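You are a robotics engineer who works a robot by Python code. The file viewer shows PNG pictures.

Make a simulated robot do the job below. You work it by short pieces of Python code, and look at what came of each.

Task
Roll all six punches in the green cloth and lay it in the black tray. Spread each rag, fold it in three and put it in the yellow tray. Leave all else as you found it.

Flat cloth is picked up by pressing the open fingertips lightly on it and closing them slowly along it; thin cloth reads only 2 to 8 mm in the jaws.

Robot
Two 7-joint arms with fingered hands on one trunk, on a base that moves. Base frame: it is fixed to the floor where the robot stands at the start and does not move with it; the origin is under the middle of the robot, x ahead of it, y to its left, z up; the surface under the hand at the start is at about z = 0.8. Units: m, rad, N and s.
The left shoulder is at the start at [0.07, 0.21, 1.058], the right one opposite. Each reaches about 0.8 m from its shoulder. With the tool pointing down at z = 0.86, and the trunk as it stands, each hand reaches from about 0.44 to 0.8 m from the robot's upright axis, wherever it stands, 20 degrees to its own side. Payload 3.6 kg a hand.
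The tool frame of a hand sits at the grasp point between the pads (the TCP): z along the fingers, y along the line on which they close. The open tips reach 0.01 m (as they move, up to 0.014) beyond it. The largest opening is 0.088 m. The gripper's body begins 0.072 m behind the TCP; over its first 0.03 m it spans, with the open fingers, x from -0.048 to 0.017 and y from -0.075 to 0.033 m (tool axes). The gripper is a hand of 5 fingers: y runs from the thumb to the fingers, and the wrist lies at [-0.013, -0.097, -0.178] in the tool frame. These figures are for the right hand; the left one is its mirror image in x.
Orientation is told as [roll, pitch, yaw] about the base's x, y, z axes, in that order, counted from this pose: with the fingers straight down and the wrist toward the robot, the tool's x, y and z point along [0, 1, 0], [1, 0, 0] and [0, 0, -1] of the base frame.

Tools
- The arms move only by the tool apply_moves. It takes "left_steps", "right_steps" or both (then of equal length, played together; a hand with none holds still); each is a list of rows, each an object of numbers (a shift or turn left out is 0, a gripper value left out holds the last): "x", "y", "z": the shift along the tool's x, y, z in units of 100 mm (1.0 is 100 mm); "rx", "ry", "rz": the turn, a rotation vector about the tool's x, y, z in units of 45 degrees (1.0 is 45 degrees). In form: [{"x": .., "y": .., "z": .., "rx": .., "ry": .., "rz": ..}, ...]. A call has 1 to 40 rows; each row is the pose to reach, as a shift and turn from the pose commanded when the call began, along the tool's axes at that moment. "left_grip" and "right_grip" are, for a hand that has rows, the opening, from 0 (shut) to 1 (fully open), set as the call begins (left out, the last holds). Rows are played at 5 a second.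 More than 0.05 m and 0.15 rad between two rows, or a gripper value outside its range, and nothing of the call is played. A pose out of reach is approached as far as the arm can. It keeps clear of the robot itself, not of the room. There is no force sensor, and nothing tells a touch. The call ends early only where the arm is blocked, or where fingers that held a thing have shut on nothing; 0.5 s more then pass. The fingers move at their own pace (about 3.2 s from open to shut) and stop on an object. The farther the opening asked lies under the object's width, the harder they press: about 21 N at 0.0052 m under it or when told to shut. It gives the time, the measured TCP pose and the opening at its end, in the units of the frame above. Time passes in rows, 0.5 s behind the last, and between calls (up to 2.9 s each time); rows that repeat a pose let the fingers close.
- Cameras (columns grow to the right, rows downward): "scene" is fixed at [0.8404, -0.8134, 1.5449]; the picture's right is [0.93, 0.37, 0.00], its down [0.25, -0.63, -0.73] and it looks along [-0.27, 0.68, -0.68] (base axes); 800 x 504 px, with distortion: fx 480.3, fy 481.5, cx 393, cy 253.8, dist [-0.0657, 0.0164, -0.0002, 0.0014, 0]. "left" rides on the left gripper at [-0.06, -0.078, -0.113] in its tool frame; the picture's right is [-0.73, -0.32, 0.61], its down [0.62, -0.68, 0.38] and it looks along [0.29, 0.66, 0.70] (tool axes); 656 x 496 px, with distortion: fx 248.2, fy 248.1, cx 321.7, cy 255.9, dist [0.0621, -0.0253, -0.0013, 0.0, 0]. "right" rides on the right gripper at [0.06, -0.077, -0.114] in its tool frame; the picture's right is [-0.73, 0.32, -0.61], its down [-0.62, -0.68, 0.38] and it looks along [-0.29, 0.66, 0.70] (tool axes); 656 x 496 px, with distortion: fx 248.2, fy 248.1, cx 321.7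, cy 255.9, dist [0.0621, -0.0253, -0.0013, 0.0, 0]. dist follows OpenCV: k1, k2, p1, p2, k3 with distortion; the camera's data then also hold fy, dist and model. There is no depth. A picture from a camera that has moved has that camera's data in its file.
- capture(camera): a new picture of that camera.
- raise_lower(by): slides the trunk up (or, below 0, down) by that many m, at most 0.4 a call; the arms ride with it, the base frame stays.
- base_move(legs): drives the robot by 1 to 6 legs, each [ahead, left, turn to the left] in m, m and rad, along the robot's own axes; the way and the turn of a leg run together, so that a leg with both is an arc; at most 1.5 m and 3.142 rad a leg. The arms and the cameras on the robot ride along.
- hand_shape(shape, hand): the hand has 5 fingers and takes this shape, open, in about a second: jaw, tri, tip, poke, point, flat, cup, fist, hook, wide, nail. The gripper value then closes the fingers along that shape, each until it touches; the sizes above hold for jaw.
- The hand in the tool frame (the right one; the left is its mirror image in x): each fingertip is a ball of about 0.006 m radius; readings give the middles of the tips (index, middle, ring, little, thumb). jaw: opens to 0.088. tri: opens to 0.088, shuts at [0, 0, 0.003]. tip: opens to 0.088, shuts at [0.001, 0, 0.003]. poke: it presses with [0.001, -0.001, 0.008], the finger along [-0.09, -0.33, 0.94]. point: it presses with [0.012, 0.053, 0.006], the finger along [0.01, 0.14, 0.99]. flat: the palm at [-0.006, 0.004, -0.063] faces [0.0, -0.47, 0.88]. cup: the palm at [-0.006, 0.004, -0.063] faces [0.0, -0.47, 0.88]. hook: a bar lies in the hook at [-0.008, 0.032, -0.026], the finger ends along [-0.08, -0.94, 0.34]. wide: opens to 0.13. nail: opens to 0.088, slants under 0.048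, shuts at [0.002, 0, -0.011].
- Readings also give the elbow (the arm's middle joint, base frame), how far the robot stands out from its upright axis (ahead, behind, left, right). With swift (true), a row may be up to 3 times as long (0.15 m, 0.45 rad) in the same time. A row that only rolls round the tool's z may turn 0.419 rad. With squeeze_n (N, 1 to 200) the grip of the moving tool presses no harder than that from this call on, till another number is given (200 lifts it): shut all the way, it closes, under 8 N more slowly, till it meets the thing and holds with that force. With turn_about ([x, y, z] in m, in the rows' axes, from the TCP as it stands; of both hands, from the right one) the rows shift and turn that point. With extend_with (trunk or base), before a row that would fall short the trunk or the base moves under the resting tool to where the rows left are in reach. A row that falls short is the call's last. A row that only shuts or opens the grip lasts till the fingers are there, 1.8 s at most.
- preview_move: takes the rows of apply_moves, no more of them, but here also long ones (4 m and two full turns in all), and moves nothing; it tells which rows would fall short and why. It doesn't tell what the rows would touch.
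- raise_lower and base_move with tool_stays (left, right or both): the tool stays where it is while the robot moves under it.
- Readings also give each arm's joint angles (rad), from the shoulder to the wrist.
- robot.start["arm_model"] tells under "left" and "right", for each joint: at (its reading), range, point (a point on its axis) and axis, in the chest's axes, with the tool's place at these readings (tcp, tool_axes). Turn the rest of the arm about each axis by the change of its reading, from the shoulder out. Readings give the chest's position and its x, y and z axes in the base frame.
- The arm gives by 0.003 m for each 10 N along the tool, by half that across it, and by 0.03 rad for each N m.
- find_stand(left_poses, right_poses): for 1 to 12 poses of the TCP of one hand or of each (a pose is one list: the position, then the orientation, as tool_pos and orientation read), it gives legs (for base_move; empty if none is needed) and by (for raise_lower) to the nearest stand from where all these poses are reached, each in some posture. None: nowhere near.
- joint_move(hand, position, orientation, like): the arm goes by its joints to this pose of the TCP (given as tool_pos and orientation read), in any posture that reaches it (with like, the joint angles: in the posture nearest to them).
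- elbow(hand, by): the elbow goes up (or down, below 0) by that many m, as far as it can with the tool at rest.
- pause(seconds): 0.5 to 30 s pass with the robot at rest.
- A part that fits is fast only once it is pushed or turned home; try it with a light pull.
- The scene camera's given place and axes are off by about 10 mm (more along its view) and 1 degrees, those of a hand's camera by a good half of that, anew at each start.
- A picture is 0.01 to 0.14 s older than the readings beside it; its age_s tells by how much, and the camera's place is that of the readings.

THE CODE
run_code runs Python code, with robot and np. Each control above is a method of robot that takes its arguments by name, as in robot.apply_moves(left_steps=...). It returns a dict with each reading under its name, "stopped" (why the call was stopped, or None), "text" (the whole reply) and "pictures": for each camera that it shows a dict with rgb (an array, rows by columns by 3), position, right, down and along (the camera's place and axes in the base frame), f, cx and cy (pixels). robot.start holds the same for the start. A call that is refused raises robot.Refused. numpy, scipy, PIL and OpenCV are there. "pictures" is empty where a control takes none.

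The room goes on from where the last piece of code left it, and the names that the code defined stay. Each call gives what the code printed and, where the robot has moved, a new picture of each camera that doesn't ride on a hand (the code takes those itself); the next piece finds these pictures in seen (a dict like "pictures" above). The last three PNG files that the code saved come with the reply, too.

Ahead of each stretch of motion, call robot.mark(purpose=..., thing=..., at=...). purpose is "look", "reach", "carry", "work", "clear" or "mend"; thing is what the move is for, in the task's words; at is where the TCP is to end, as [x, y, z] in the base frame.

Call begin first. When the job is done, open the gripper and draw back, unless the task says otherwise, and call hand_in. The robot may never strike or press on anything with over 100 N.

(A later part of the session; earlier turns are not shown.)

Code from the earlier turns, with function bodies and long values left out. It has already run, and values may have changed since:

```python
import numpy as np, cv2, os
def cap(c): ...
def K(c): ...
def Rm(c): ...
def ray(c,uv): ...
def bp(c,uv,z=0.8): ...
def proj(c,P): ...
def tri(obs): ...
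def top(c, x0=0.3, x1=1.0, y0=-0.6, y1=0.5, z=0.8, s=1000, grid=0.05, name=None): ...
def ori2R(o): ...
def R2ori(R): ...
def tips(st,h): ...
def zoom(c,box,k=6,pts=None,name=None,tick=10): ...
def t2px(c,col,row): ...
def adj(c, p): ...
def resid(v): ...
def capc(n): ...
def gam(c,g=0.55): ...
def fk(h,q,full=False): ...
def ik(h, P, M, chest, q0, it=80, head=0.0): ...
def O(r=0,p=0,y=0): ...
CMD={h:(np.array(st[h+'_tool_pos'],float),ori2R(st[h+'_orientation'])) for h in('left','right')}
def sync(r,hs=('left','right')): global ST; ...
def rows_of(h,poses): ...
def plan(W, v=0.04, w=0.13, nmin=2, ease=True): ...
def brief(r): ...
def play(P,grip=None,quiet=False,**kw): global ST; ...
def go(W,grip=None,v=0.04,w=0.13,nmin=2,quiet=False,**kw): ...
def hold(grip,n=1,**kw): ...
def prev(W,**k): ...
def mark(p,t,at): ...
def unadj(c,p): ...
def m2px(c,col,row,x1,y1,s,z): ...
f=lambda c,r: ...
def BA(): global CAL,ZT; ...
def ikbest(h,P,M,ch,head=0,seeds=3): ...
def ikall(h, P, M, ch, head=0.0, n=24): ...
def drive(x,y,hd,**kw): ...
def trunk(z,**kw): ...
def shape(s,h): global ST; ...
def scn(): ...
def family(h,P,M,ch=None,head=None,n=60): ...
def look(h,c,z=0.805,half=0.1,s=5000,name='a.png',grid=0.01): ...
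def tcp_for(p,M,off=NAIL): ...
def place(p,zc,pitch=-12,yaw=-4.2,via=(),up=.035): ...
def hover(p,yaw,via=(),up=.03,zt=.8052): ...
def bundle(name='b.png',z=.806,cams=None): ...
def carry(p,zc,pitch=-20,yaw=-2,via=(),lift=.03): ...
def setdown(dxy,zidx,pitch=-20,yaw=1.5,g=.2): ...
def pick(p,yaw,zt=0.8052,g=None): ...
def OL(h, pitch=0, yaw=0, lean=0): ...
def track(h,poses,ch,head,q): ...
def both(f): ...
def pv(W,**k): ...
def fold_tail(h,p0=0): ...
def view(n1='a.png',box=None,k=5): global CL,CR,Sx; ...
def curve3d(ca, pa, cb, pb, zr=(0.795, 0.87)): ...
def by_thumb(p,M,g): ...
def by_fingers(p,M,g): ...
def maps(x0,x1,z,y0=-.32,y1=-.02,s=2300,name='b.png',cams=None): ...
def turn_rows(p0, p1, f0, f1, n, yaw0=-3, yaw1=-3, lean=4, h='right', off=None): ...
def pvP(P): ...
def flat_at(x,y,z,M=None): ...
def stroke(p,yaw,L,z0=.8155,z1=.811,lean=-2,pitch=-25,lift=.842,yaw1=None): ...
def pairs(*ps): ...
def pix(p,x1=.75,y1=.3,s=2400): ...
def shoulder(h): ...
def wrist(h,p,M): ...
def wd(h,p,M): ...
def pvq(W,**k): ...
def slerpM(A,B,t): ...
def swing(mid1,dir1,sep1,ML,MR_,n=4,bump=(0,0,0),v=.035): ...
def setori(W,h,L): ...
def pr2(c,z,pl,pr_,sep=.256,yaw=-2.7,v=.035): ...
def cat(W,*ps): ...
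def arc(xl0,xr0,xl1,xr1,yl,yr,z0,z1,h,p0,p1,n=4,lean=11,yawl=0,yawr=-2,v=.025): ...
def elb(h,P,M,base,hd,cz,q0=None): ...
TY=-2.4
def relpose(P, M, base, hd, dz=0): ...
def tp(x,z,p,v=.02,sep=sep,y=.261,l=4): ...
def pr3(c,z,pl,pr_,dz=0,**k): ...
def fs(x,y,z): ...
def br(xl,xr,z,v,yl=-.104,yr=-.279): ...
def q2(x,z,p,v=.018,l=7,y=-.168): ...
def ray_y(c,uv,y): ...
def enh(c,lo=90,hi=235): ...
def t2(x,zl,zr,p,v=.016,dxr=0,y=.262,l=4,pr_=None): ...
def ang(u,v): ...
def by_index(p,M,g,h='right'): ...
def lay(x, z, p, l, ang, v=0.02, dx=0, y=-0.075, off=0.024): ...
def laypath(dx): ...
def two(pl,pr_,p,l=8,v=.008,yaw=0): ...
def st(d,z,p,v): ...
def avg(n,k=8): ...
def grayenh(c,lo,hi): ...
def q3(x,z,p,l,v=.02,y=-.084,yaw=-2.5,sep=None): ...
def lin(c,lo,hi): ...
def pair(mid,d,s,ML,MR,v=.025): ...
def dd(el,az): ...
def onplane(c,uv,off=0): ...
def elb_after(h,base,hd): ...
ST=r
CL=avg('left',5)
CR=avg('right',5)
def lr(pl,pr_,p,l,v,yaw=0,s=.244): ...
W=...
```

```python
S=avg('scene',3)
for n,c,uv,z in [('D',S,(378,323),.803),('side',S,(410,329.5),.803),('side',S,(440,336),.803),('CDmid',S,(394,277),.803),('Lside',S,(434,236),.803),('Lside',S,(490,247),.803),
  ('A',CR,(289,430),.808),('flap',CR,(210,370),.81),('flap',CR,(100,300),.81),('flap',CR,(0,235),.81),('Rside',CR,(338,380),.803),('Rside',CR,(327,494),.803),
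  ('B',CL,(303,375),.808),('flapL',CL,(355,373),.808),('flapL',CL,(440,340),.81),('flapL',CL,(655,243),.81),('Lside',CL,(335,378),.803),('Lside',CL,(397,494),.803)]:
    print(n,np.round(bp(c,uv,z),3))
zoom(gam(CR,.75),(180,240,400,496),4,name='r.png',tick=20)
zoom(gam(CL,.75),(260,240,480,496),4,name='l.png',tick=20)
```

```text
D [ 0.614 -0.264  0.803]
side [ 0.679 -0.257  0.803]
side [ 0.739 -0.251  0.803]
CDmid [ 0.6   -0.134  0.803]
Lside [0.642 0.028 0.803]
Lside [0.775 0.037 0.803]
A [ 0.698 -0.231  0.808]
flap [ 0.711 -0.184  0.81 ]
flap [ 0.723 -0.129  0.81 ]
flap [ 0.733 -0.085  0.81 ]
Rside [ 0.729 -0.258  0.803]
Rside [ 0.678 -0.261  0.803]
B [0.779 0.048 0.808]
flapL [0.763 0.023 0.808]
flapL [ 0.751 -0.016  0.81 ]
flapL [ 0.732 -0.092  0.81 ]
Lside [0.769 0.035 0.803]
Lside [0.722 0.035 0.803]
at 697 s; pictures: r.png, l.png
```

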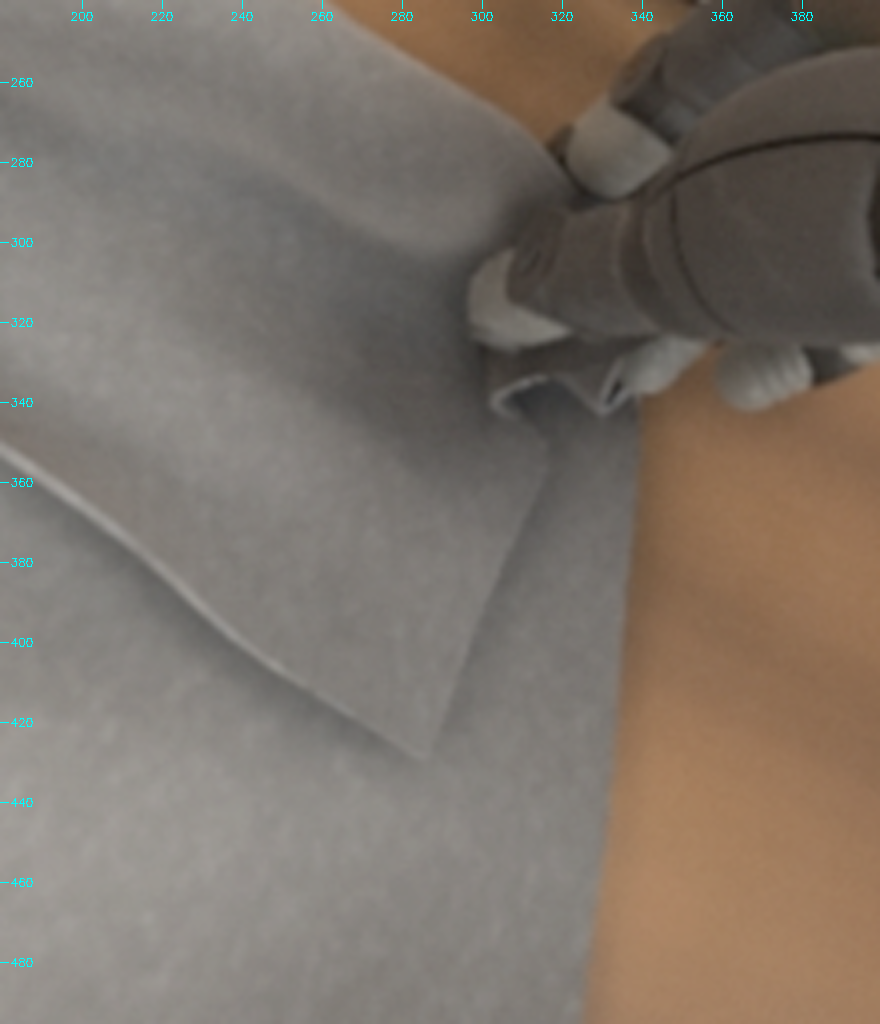

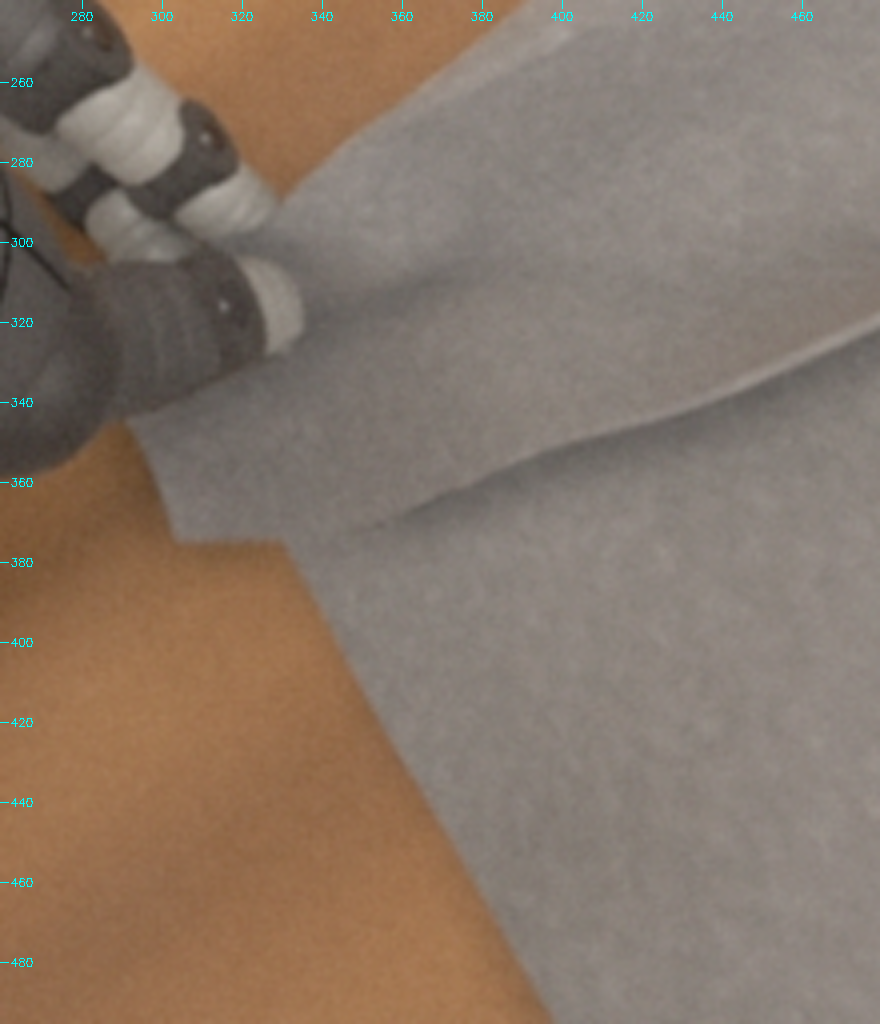

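```python
mark('mend','grey rag',[.695,-.115,.865])
pl,Ml=CMD['left'];pr,Mr=CMD['right']
play({'left':[(pl+[-.002*i,0,0],Ml) for i in (1,2,3,3,3)],'right':[(pr+[.001*i,0,0],Mr) for i in (1,2,3,3,3)]},{'left':.33,'right':.33},quiet=True)
W={'left':[(pl+[-.006,.003,.028],Ml,.014),(np.array([.685,.012,.872]),OL('left',0,4,8),.03)],
   'right':[(pr+[.003,-.004,.028],Mr,.014),(np.array([.703,-.246,.872]),OL('right',0,4,8),.03)]}
print(pvq(W));go(W)
view(box=(360,190,550,360),k=5)
```

```text
(True, 7, 'every row is in reach')
t=700.4 stopped=None
 l [0.6874 0.0116 0.8718] ori[-7.9  0.1  4.2] w=0.0293 el[0.46 0.3  1.11] q[ 0.65  0.62 -1.34  1.81  0.15 -1.14  1.47]
 r [ 0.7047 -0.2467  0.8707] ori[8.  0.1 4. ] w=0.0290 el[ 0.5  -0.48  1.24] q[ 1.31  0.79 -2.17  1.78  0.22 -0.67  1.86] 
 chest [0.2205, -0.0683, 1.3192] base [0.2202, -0.0653, 0.002]
at 700 s; pictures: scene, a.png, s.png
```

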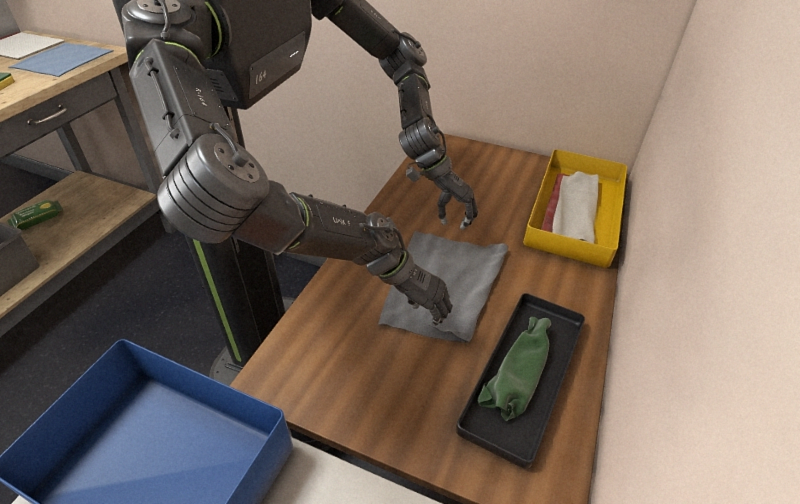

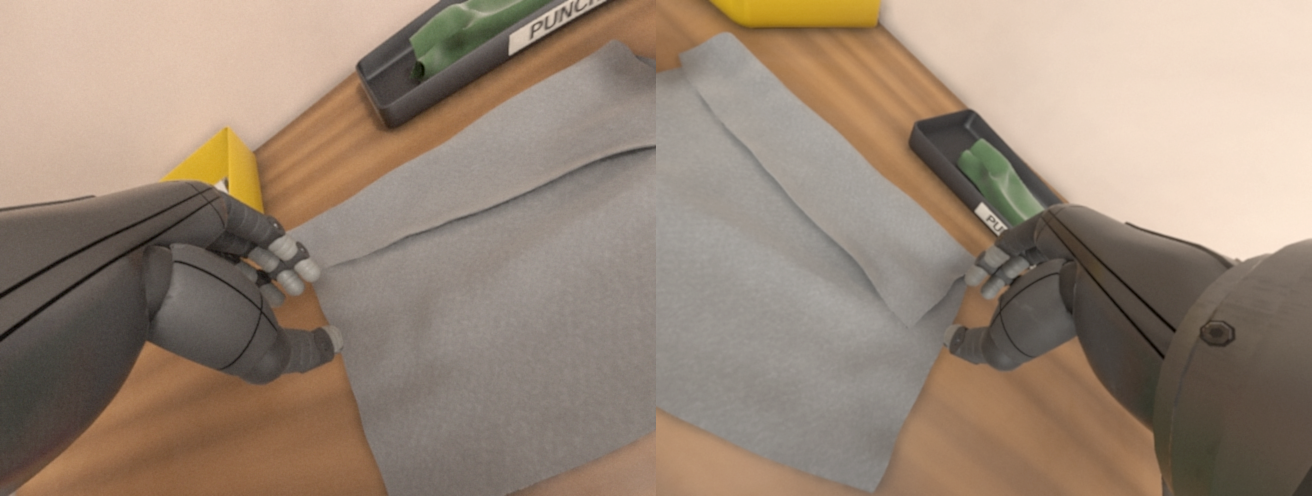

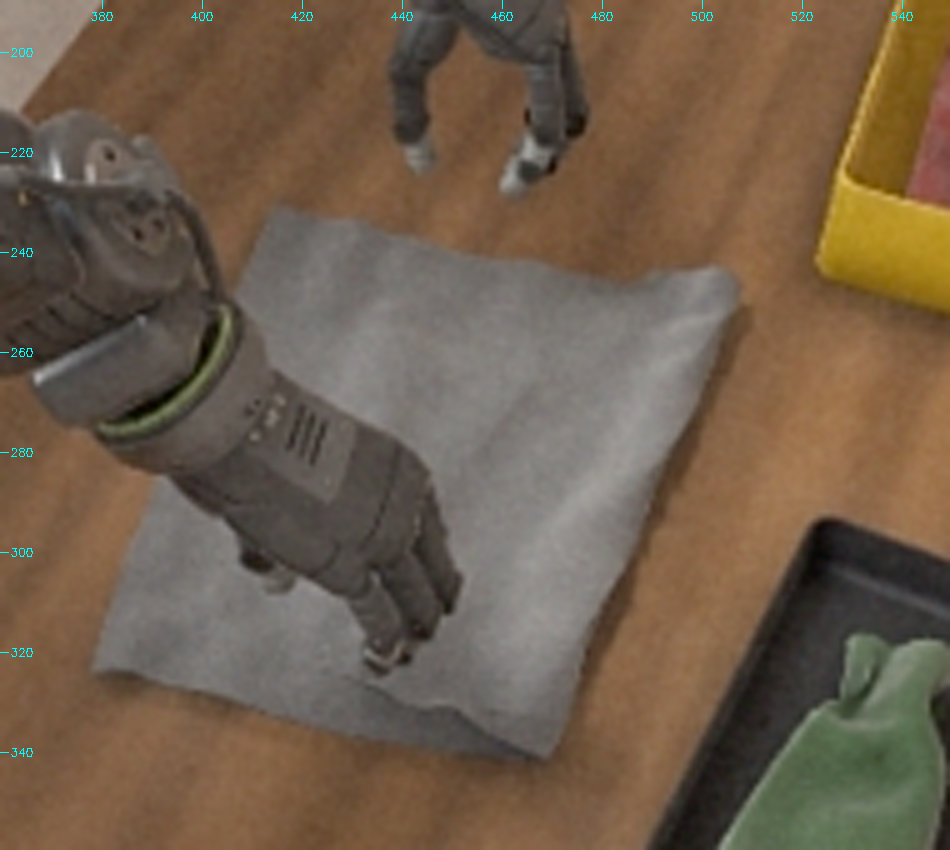

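```python
CL=avg('left',3);CR=avg('right',4);S=avg('scene',3)
zoom(gam(CR,.9),(150,220,350,496),4,name='r.png',tick=10)
zoom(gam(CL,.9),(290,220,520,496),4,name='l.png',tick=20)
for n,c,uv,z in [('D',S,(378,324),.803),('D',CR,(219,491),.803),('C',S,(414.5,230.5),.803),
  ('A',CR,(252,328),.808),('A',S,(427,324),.808),('flapside',CR,(280,301),.81),('flapside',CR,(306,278),.812),
  ('Rside',CR,(240,440),.803),('Rside',CR,(265,390),.803),('Rside',CR,(287,343),.803),('Rside',CR,(308,290),.803),('cr',S,(470,341),.806),
  ('Lside',CL,(390,494),.803),('Lside',CL,(360,410),.803),('Lside',CL,(343,355),.803),('Lside',CL,(318,292),.803),('CD',CL,(505,495),.803),('CD',CL,(655,434),.803),('CD',CR,(0,410),.803),('CD',CR,(110,457),.803)]:
    print(n,np.round(bp(c,uv,z),3))
```

```text
D [ 0.615 -0.267  0.803]
D [ 0.614 -0.266  0.803]
C [0.592 0.031 0.803]
A [ 0.695 -0.229  0.808]
A [ 0.707 -0.236  0.808]
flapside [ 0.726 -0.235  0.81 ]
flapside [ 0.76  -0.243  0.812]
Rside [ 0.638 -0.263  0.803]
Rside [ 0.667 -0.262  0.803]
Rside [ 0.703 -0.26   0.803]
Rside [ 0.756 -0.253  0.803]
cr [ 0.796 -0.245  0.806]
Lside [0.606 0.031 0.803]
Lside [0.645 0.032 0.803]
Lside [0.68  0.031 0.803]
Lside [0.738 0.034 0.803]
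CD [ 0.594 -0.021  0.803]
CD [ 0.595 -0.086  0.803]
CD [ 0.599 -0.155  0.803]
CD [ 0.605 -0.208  0.803]
at 700 s; pictures: r.png, l.png
```

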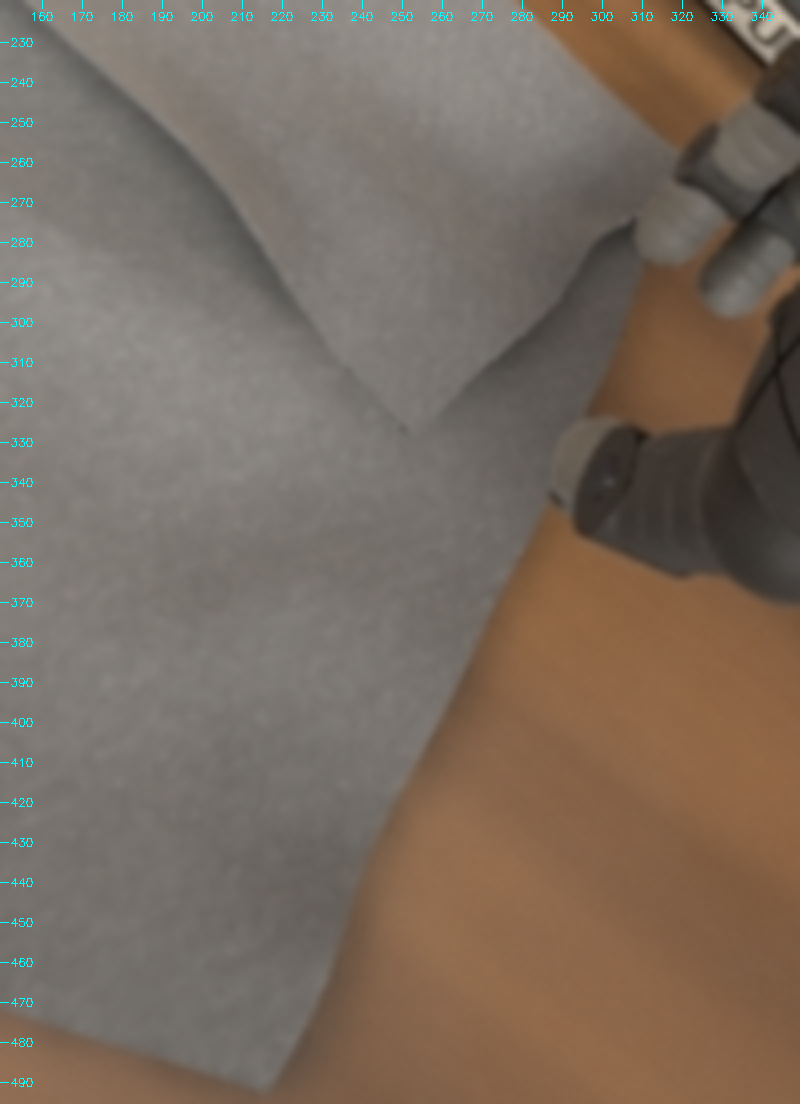

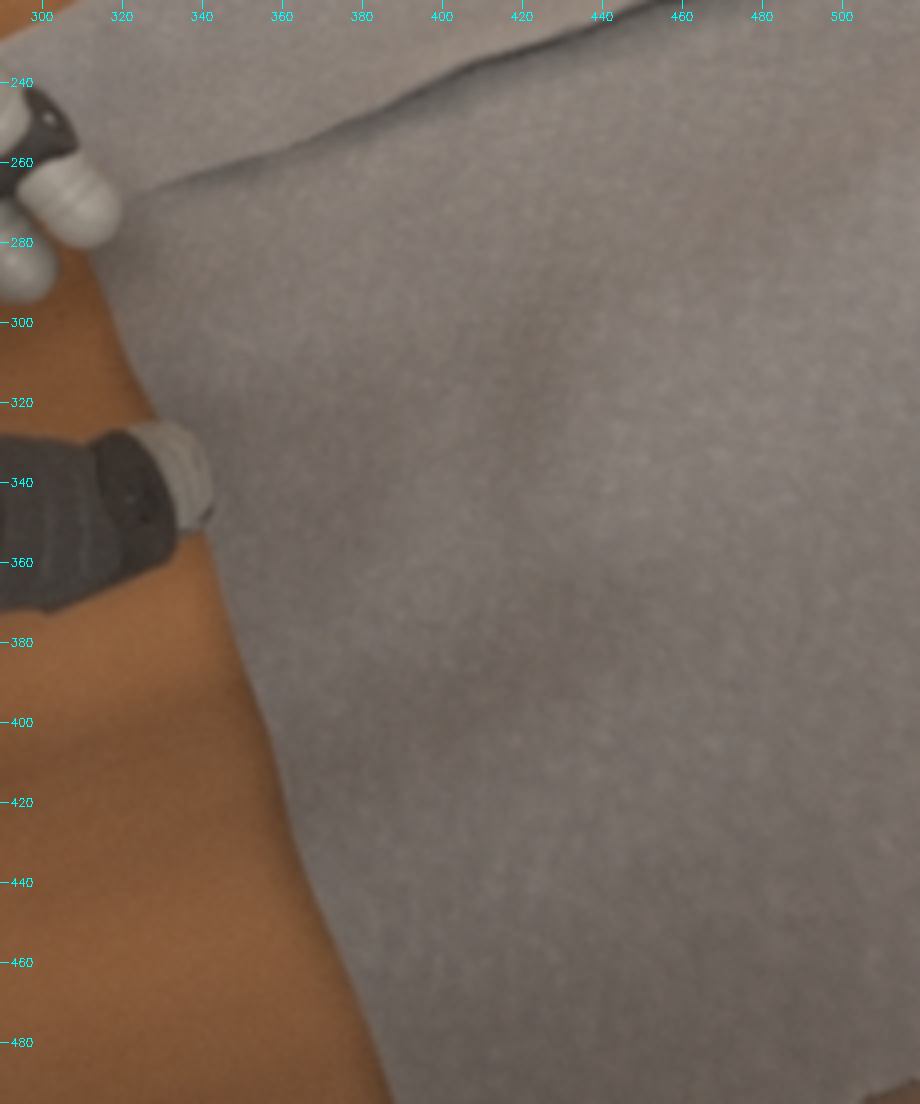

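```python
mark('reach','grey rag',[.696,-.117,.8075])
MLp=OL('left',0,4,7);MRp=OL('right',0,-4,3)
PL=np.array([.685,.013,.8075]);PR=np.array([.707,-.2465,.8075])
W={'left':[(PL+[0,0,.014],MLp,.022),(PL,MLp,.006)],'right':[(PR+[0,0,.014],MRp,.022),(PR,MRp,.006)]}
print(pvq(W));go(W)
CL=capc('left');CR=avg('right',2)
zoom(gam(CR,.9),(220,230,400,420),5,name='r.png',tick=10)
zoom(gam(CL,.9),(240,230,420,420),5,name='l.png',tick=10)
print(np.round(tips(ST,'right'),4));print(np.round(tips(ST,'left'),4))
```

```text
(True, 6, 'every row is in reach')
t=702.2 stopped=None
 l [0.6872 0.0131 0.8103] ori[-6.9 -0.2  4.1] w=0.0299 el[0.45 0.27 1.09] q[ 0.58  0.54 -1.36  1.59  0.05 -1.    1.5 ]
 r [ 0.7091 -0.2472  0.8108] ori[ 2.9 -0.1 -4.1] w=0.0281 el[ 0.52 -0.44  1.2 ] q[ 1.15  0.64 -2.13  1.57  0.18 -0.8   1.98] 
 chest [0.2177, -0.0676, 1.32] base [0.2202, -0.0652, 0.002]
[[ 0.7292 -0.2436  0.8081]
 [ 0.728  -0.2572  0.8076]
 [ 0.7284 -0.2713  0.8094]
 [ 0.7276 -0.2853  0.8196]
 [ 0.6884 -0.2457  0.8084]]
[[0.7072 0.0095 0.8081]
 [0.7059 0.024  0.8068]
 [0.7052 0.0373 0.8079]
 [0.7076 0.0511 0.8156]
 [0.6654 0.0115 0.8078]]
at 702 s; pictures: scene, r.png, l.png
```

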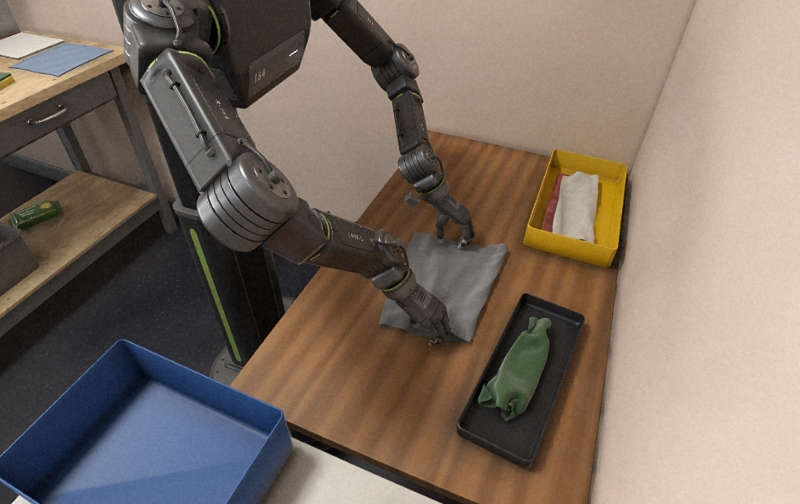

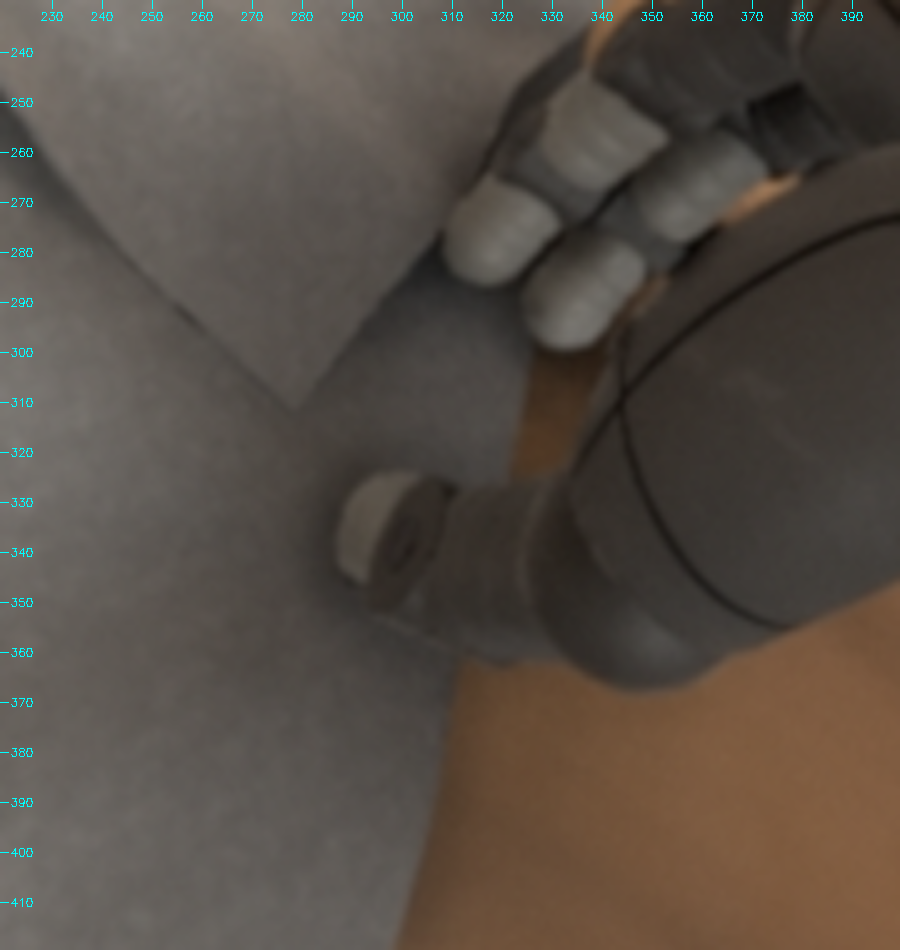

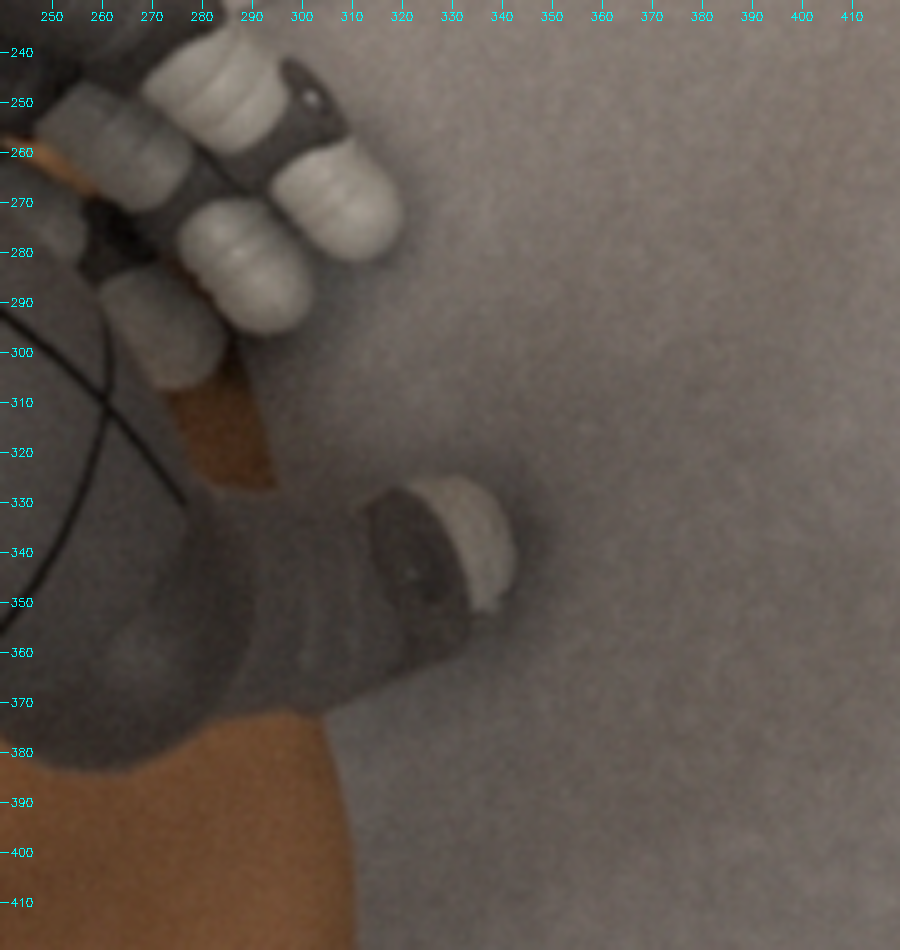

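```python
hold({'left':0,'right':0},8,squeeze_n=8,quiet=True) if False else play({h:[CMD[h]]*8 for h in ('left','right')},{'left':0,'right':0},quiet=True,squeeze_n=8)
print(ST['left_width'],ST['right_width'])
mark('carry','grey rag',[.696,-.117,.86])
W={'left':[(PL+[0,-.001,.012],MLp,.007),(PL+[0,-.002,.045],MLp,.014)],'right':[(PR+[0,.001,.012],MRp,.007),(PR+[0,.002,.045],OL('right',0,0,6),.014)]}
go(W)
view(box=(360,190,550,360),k=5)
```

```text
0.0 0.0
t=708.3 stopped=None
 l [0.6874 0.0113 0.8513] ori[-6.9  0.3  4.2] w=0.0000 el[0.45 0.29 1.1 ] q[ 0.63  0.59 -1.35  1.74  0.12 -1.12  1.48]
 r [ 0.7084 -0.2458  0.8517] ori[ 6.2  0.1 -0.1] w=0.0000 el[ 0.51 -0.47  1.23] q[ 1.26  0.74 -2.15  1.72  0.2  -0.74  1.92] 
 chest [0.2205, -0.0682, 1.319] base [0.2202, -0.0653, 0.002]
at 708 s; pictures: scene, a.png, s.png
```

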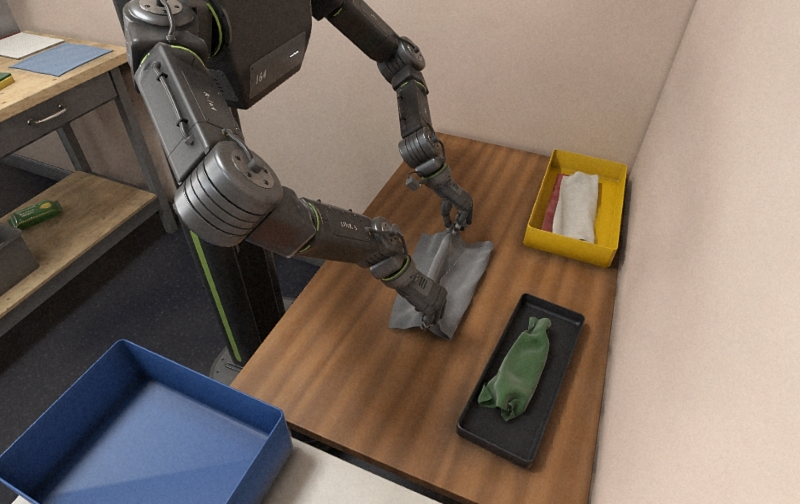

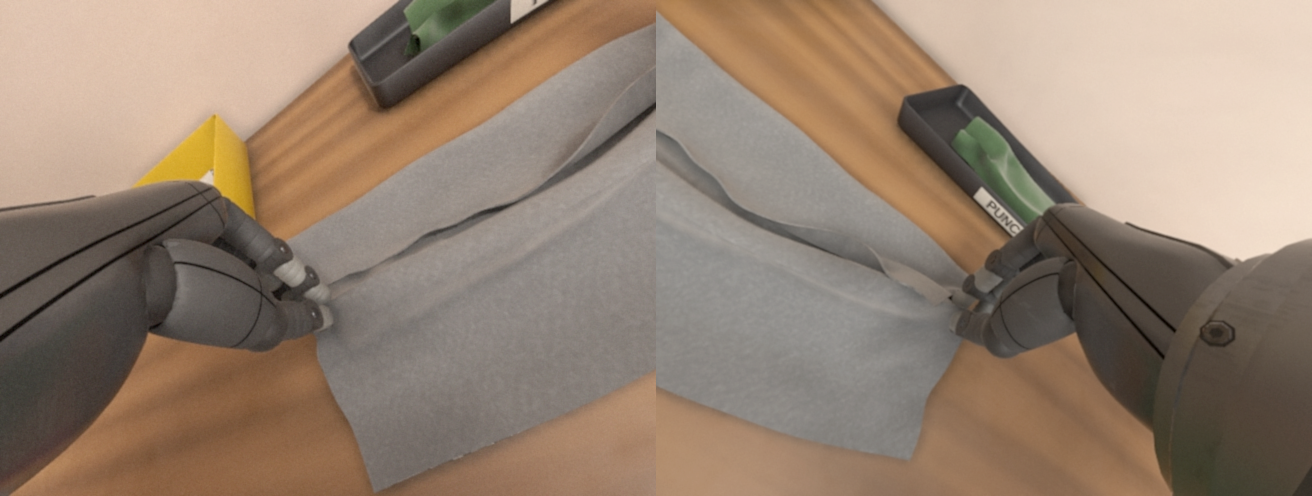

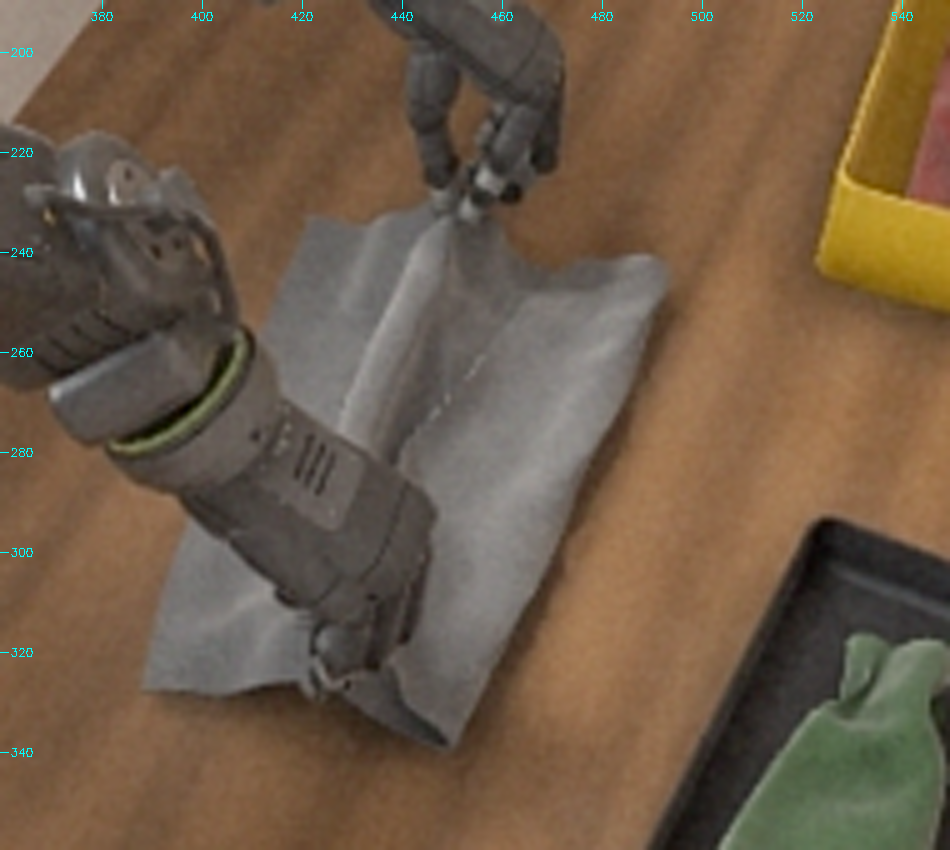

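```python
CL=avg('left',3);CR=avg('right',4)
zoom(gam(CR,.8),(180,220,380,400),6,name='r.png',tick=10)
zoom(gam(CL,.8),(250,230,420,400),5,name='l.png',tick=10)
print(ST['right_fingertips'],ST['left_fingertips'])
```

```text
[[0.0061, 0.0002, 0.0033], [-0.0092, -0.0011, 0.0033], [-0.023, -0.0008, 0.001], [-0.0362, 0.0005, -0.0102], [0.0005, -0.0119, 0.0025]] [[-0.0047, 0.0029, 0.0043], [0.0095, 0.0044, 0.0032], [0.0231, -0.0024, 0.0004], [0.0358, -0.0004, -0.0096], [0.0006, -0.0079, 0.0036]]
at 708 s; pictures: r.png, l.png
```

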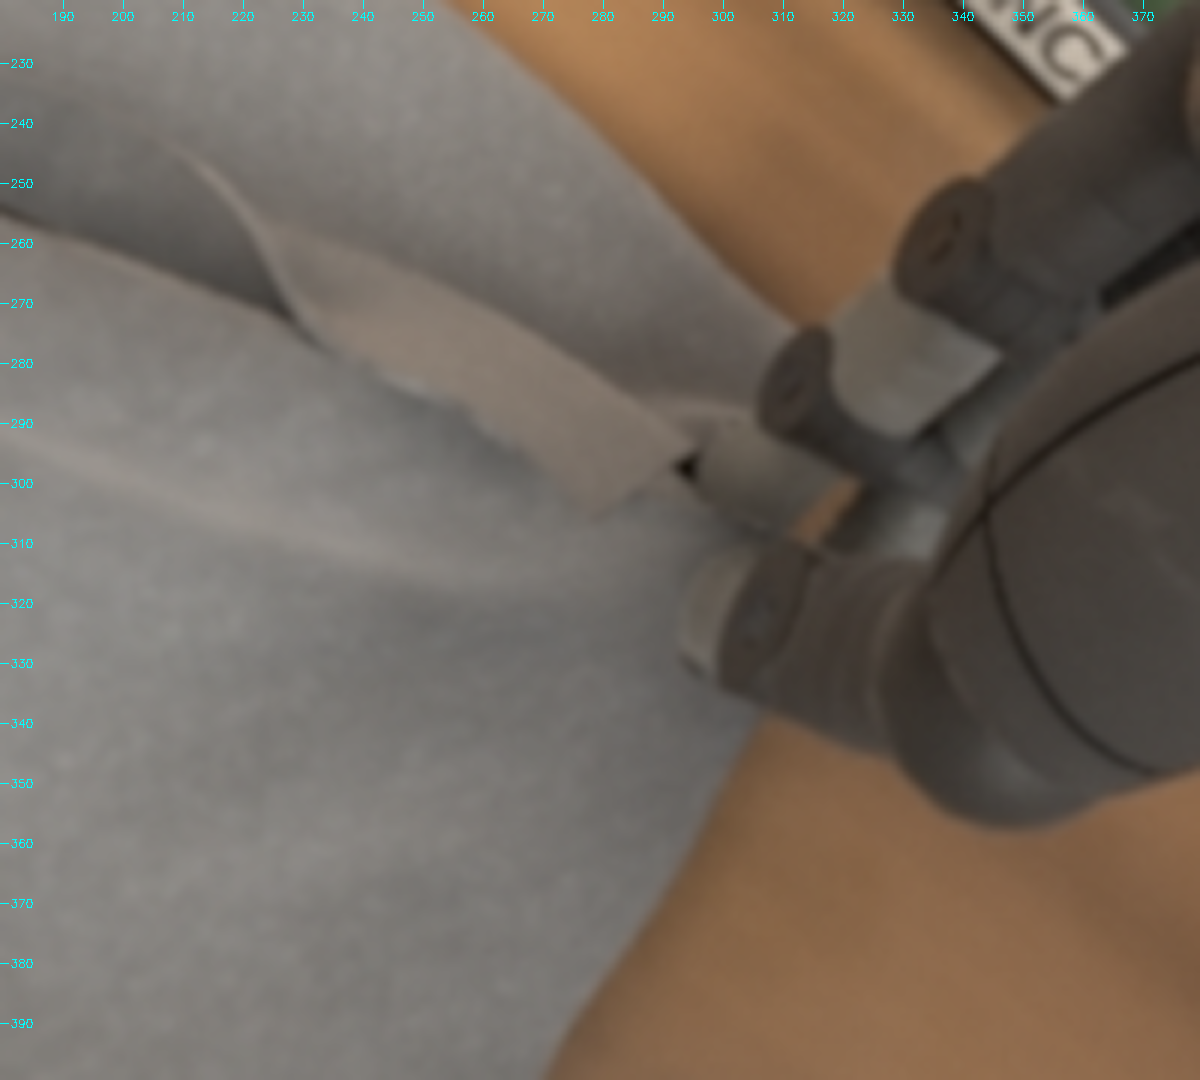

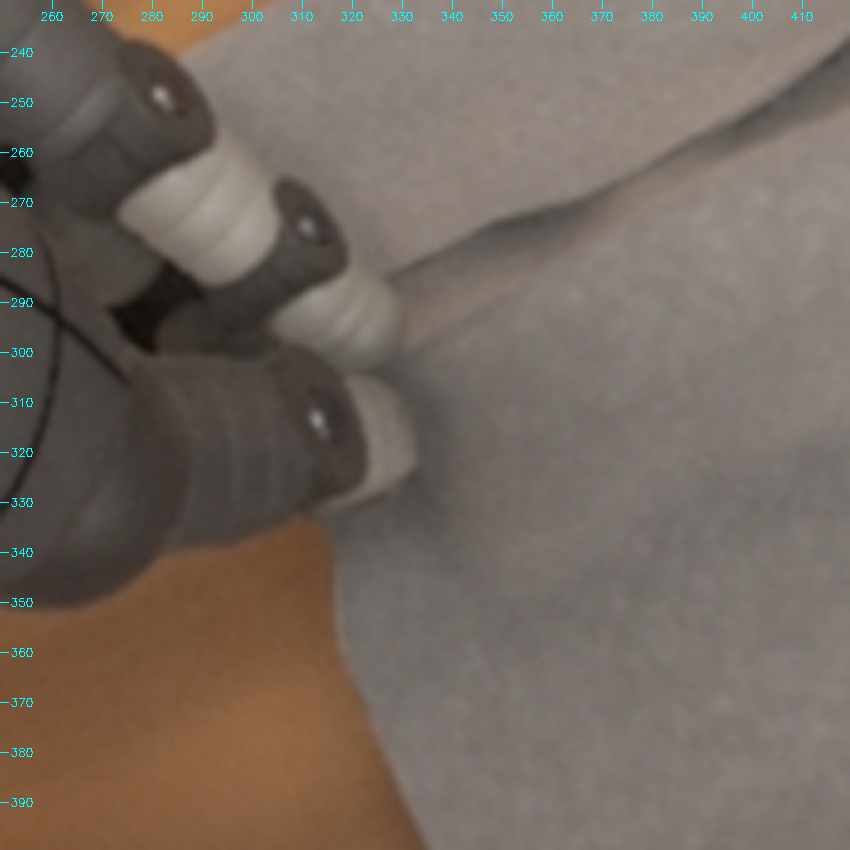

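```python
SEP=.257
def q(x,y,z,p,l,yaw,v): return pr2((x,y),z,(p,yaw,l),(p,yaw,l),sep=SEP,yaw=yaw,v=v)
W=cat({},q(.715,-.117,.89,0,8,3,.016),q(.755,-.117,.93,-2,8,2,.016),q(.775,-.11,.99,-5,9,0,.018),q(.765,-.08,1.07,-10,10,-4,.022))
print(pvq(W));mark('carry','grey rag',[.765,-.08,1.07])
go(W)
view(box=(420,110,570,330),k=5)
```

```text
(True, 15, 'every row is in reach')
t=712.1 stopped=None
 l [0.7766 0.0484 1.0685] ori[-10.   -9.9  -4.1] w=0.0000 el[0.49 0.34 1.2 ] q[ 0.99  0.8  -1.17  1.98  0.55 -1.13  1.16]
 r [ 0.7584 -0.2095  1.0689] ori[ 9.8 -9.8 -3.9] w=0.0000 el[ 0.51 -0.48  1.34] q[ 1.74  0.81 -2.1   2.07  0.53 -0.97  1.84] 
 chest [0.221, -0.0679, 1.3196] base [0.2202, -0.0653, 0.002]
at 712 s; pictures: scene, a.png, s.png
```

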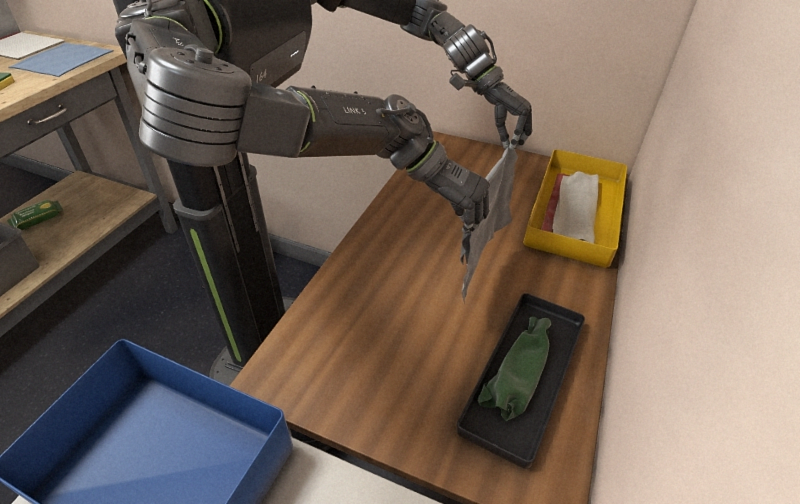

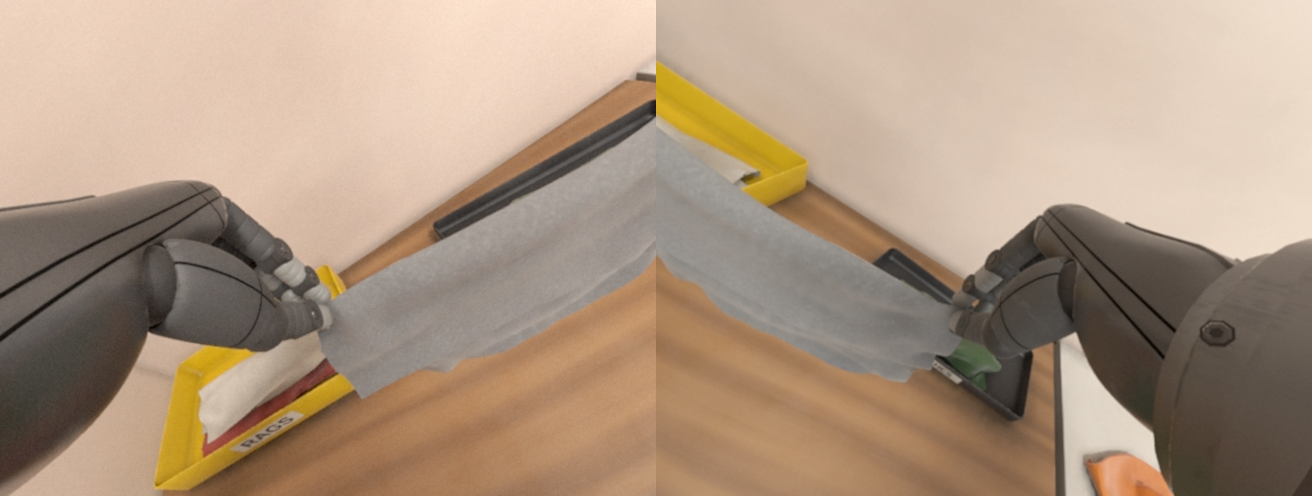

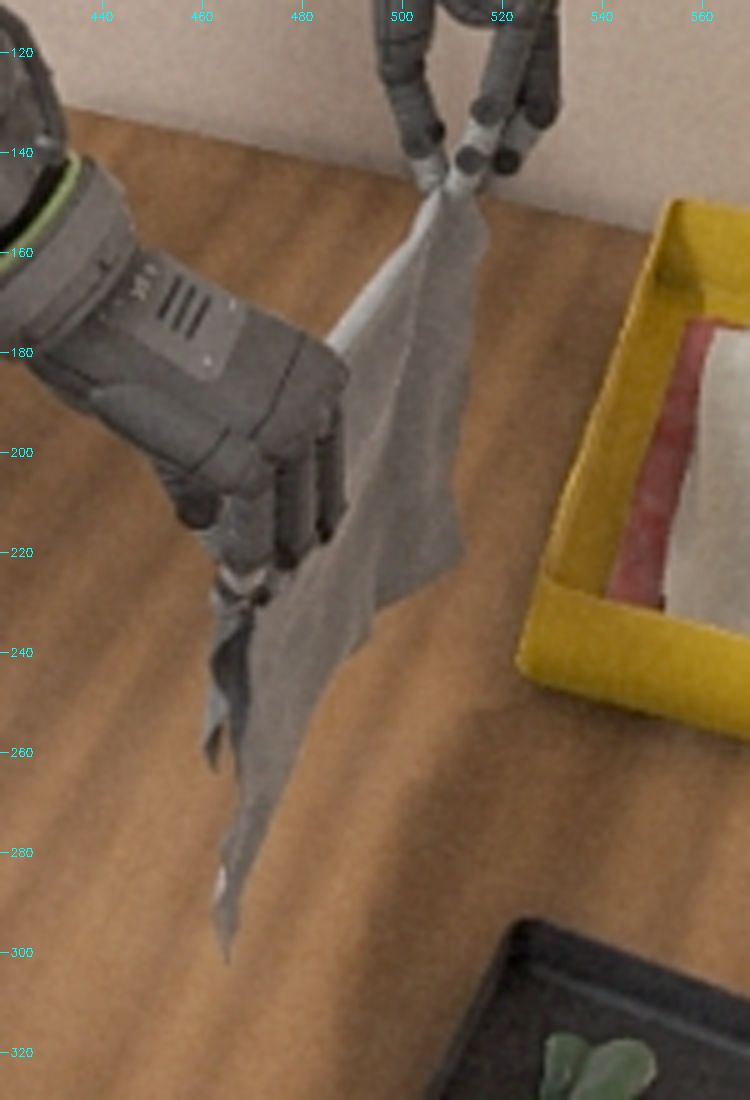

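```python
SEP=.256
hov=pr2((.885,.261),1.08,(-18,TY,6),(-18,TY,6),sep=SEP,yaw=TY)
E={h:relpose(hov[h][0],hov[h][1],(.38,-.04),12,-.095)+(.025,) for h in hov}
W=cat({},E)
print(pvq(W,w=.08),[wd(h,*E[h][:2]) for h in E])
mark('carry','grey rag',[.885,.261,1.08])
go(W,w=.08)
print(elb_after('left',(.38,-.04),12),elb_after('right',(.38,-.04),12))
```

```text
(True, 11, 'every row is in reach') [np.float64(0.42217342364253374), np.float64(0.4191916368247328)]
t=716.3 stopped=None
 l [0.8102 0.2493 1.1744] ori[ -5.8 -18.  -14.4] w=0.0000 el[0.4  0.42 1.28] q[ 1.13  1.25 -1.05  1.78  1.28 -0.74  0.33]
 r [0.7464 0.0012 1.174 ] ori[  5.8 -17.9 -14. ] w=0.0000 el[ 0.56 -0.25  1.46] q[ 2.09 -0.03 -2.09  1.8   1.05 -1.34  2.23] 
 chest [0.2207, -0.0656, 1.3188] base [0.2202, -0.0653, 0.002]
[0.4589 0.4776 1.281 ] [ 0.7478 -0.1473  1.459 ]
at 716 s; pictures: scene
```

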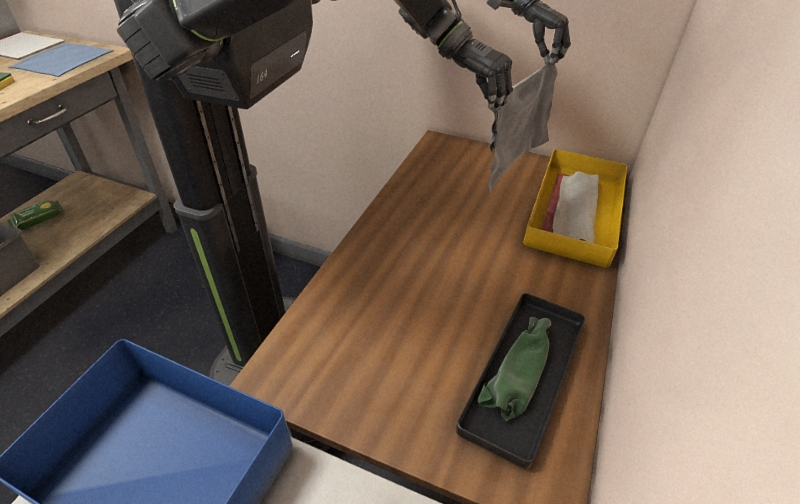

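```python
drive(.385,-.085,12)
r=trunk(1.24);brief(r)
print(shoulder('left'),shoulder('right'))
```

```text
t=719.0 stopped=None
 l [0.8937 0.3432 1.1761] ori[ -5.8 -18.2  -2.7] w=0.0000 el[0.46 0.43 1.28] q[ 1.13  1.26 -1.05  1.79  1.28 -0.74  0.33]
 r [0.8821 0.0873 1.176 ] ori[  5.8 -18.1  -2.2] w=0.0000 el[ 0.75 -0.19  1.46] q[ 2.1  -0.03 -2.09  1.8   1.05 -1.34  2.23] 
 chest [0.3817, -0.0856, 1.3188] base [0.3794, -0.0874, 0.198]
t=720.8 stopped=None
 l [0.8968 0.3431 1.096 ] ori[ -5.8 -18.   -2.7] w=0.0000 el[0.46 0.43 1.2 ] q[ 1.13  1.26 -1.05  1.79  1.28 -0.74  0.33]
 r [0.8853 0.0872 1.0964] ori[  5.8 -17.9  -2.3] w=0.0000 el[ 0.75 -0.19  1.38] q[ 2.1  -0.03 -2.09  1.8   1.05 -1.34  2.23] 
 chest [0.3847, -0.0856, 1.2395] base [0.3795, -0.0874, 0.198]
[0.4084 0.1341 1.2389] [ 0.4923 -0.2775  1.2396]
at 721 s; pictures: scene
```

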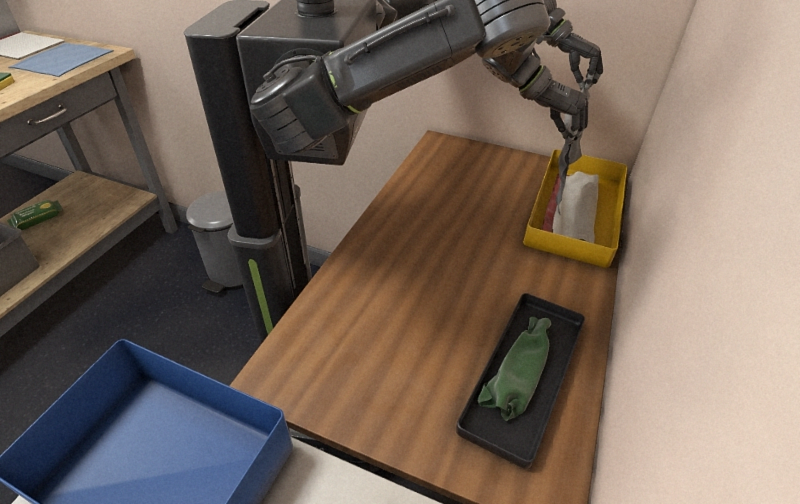

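```python
view(box=(500,60,660,280),k=5)
```

```text
at 722 s; pictures: a.png, s.png
```

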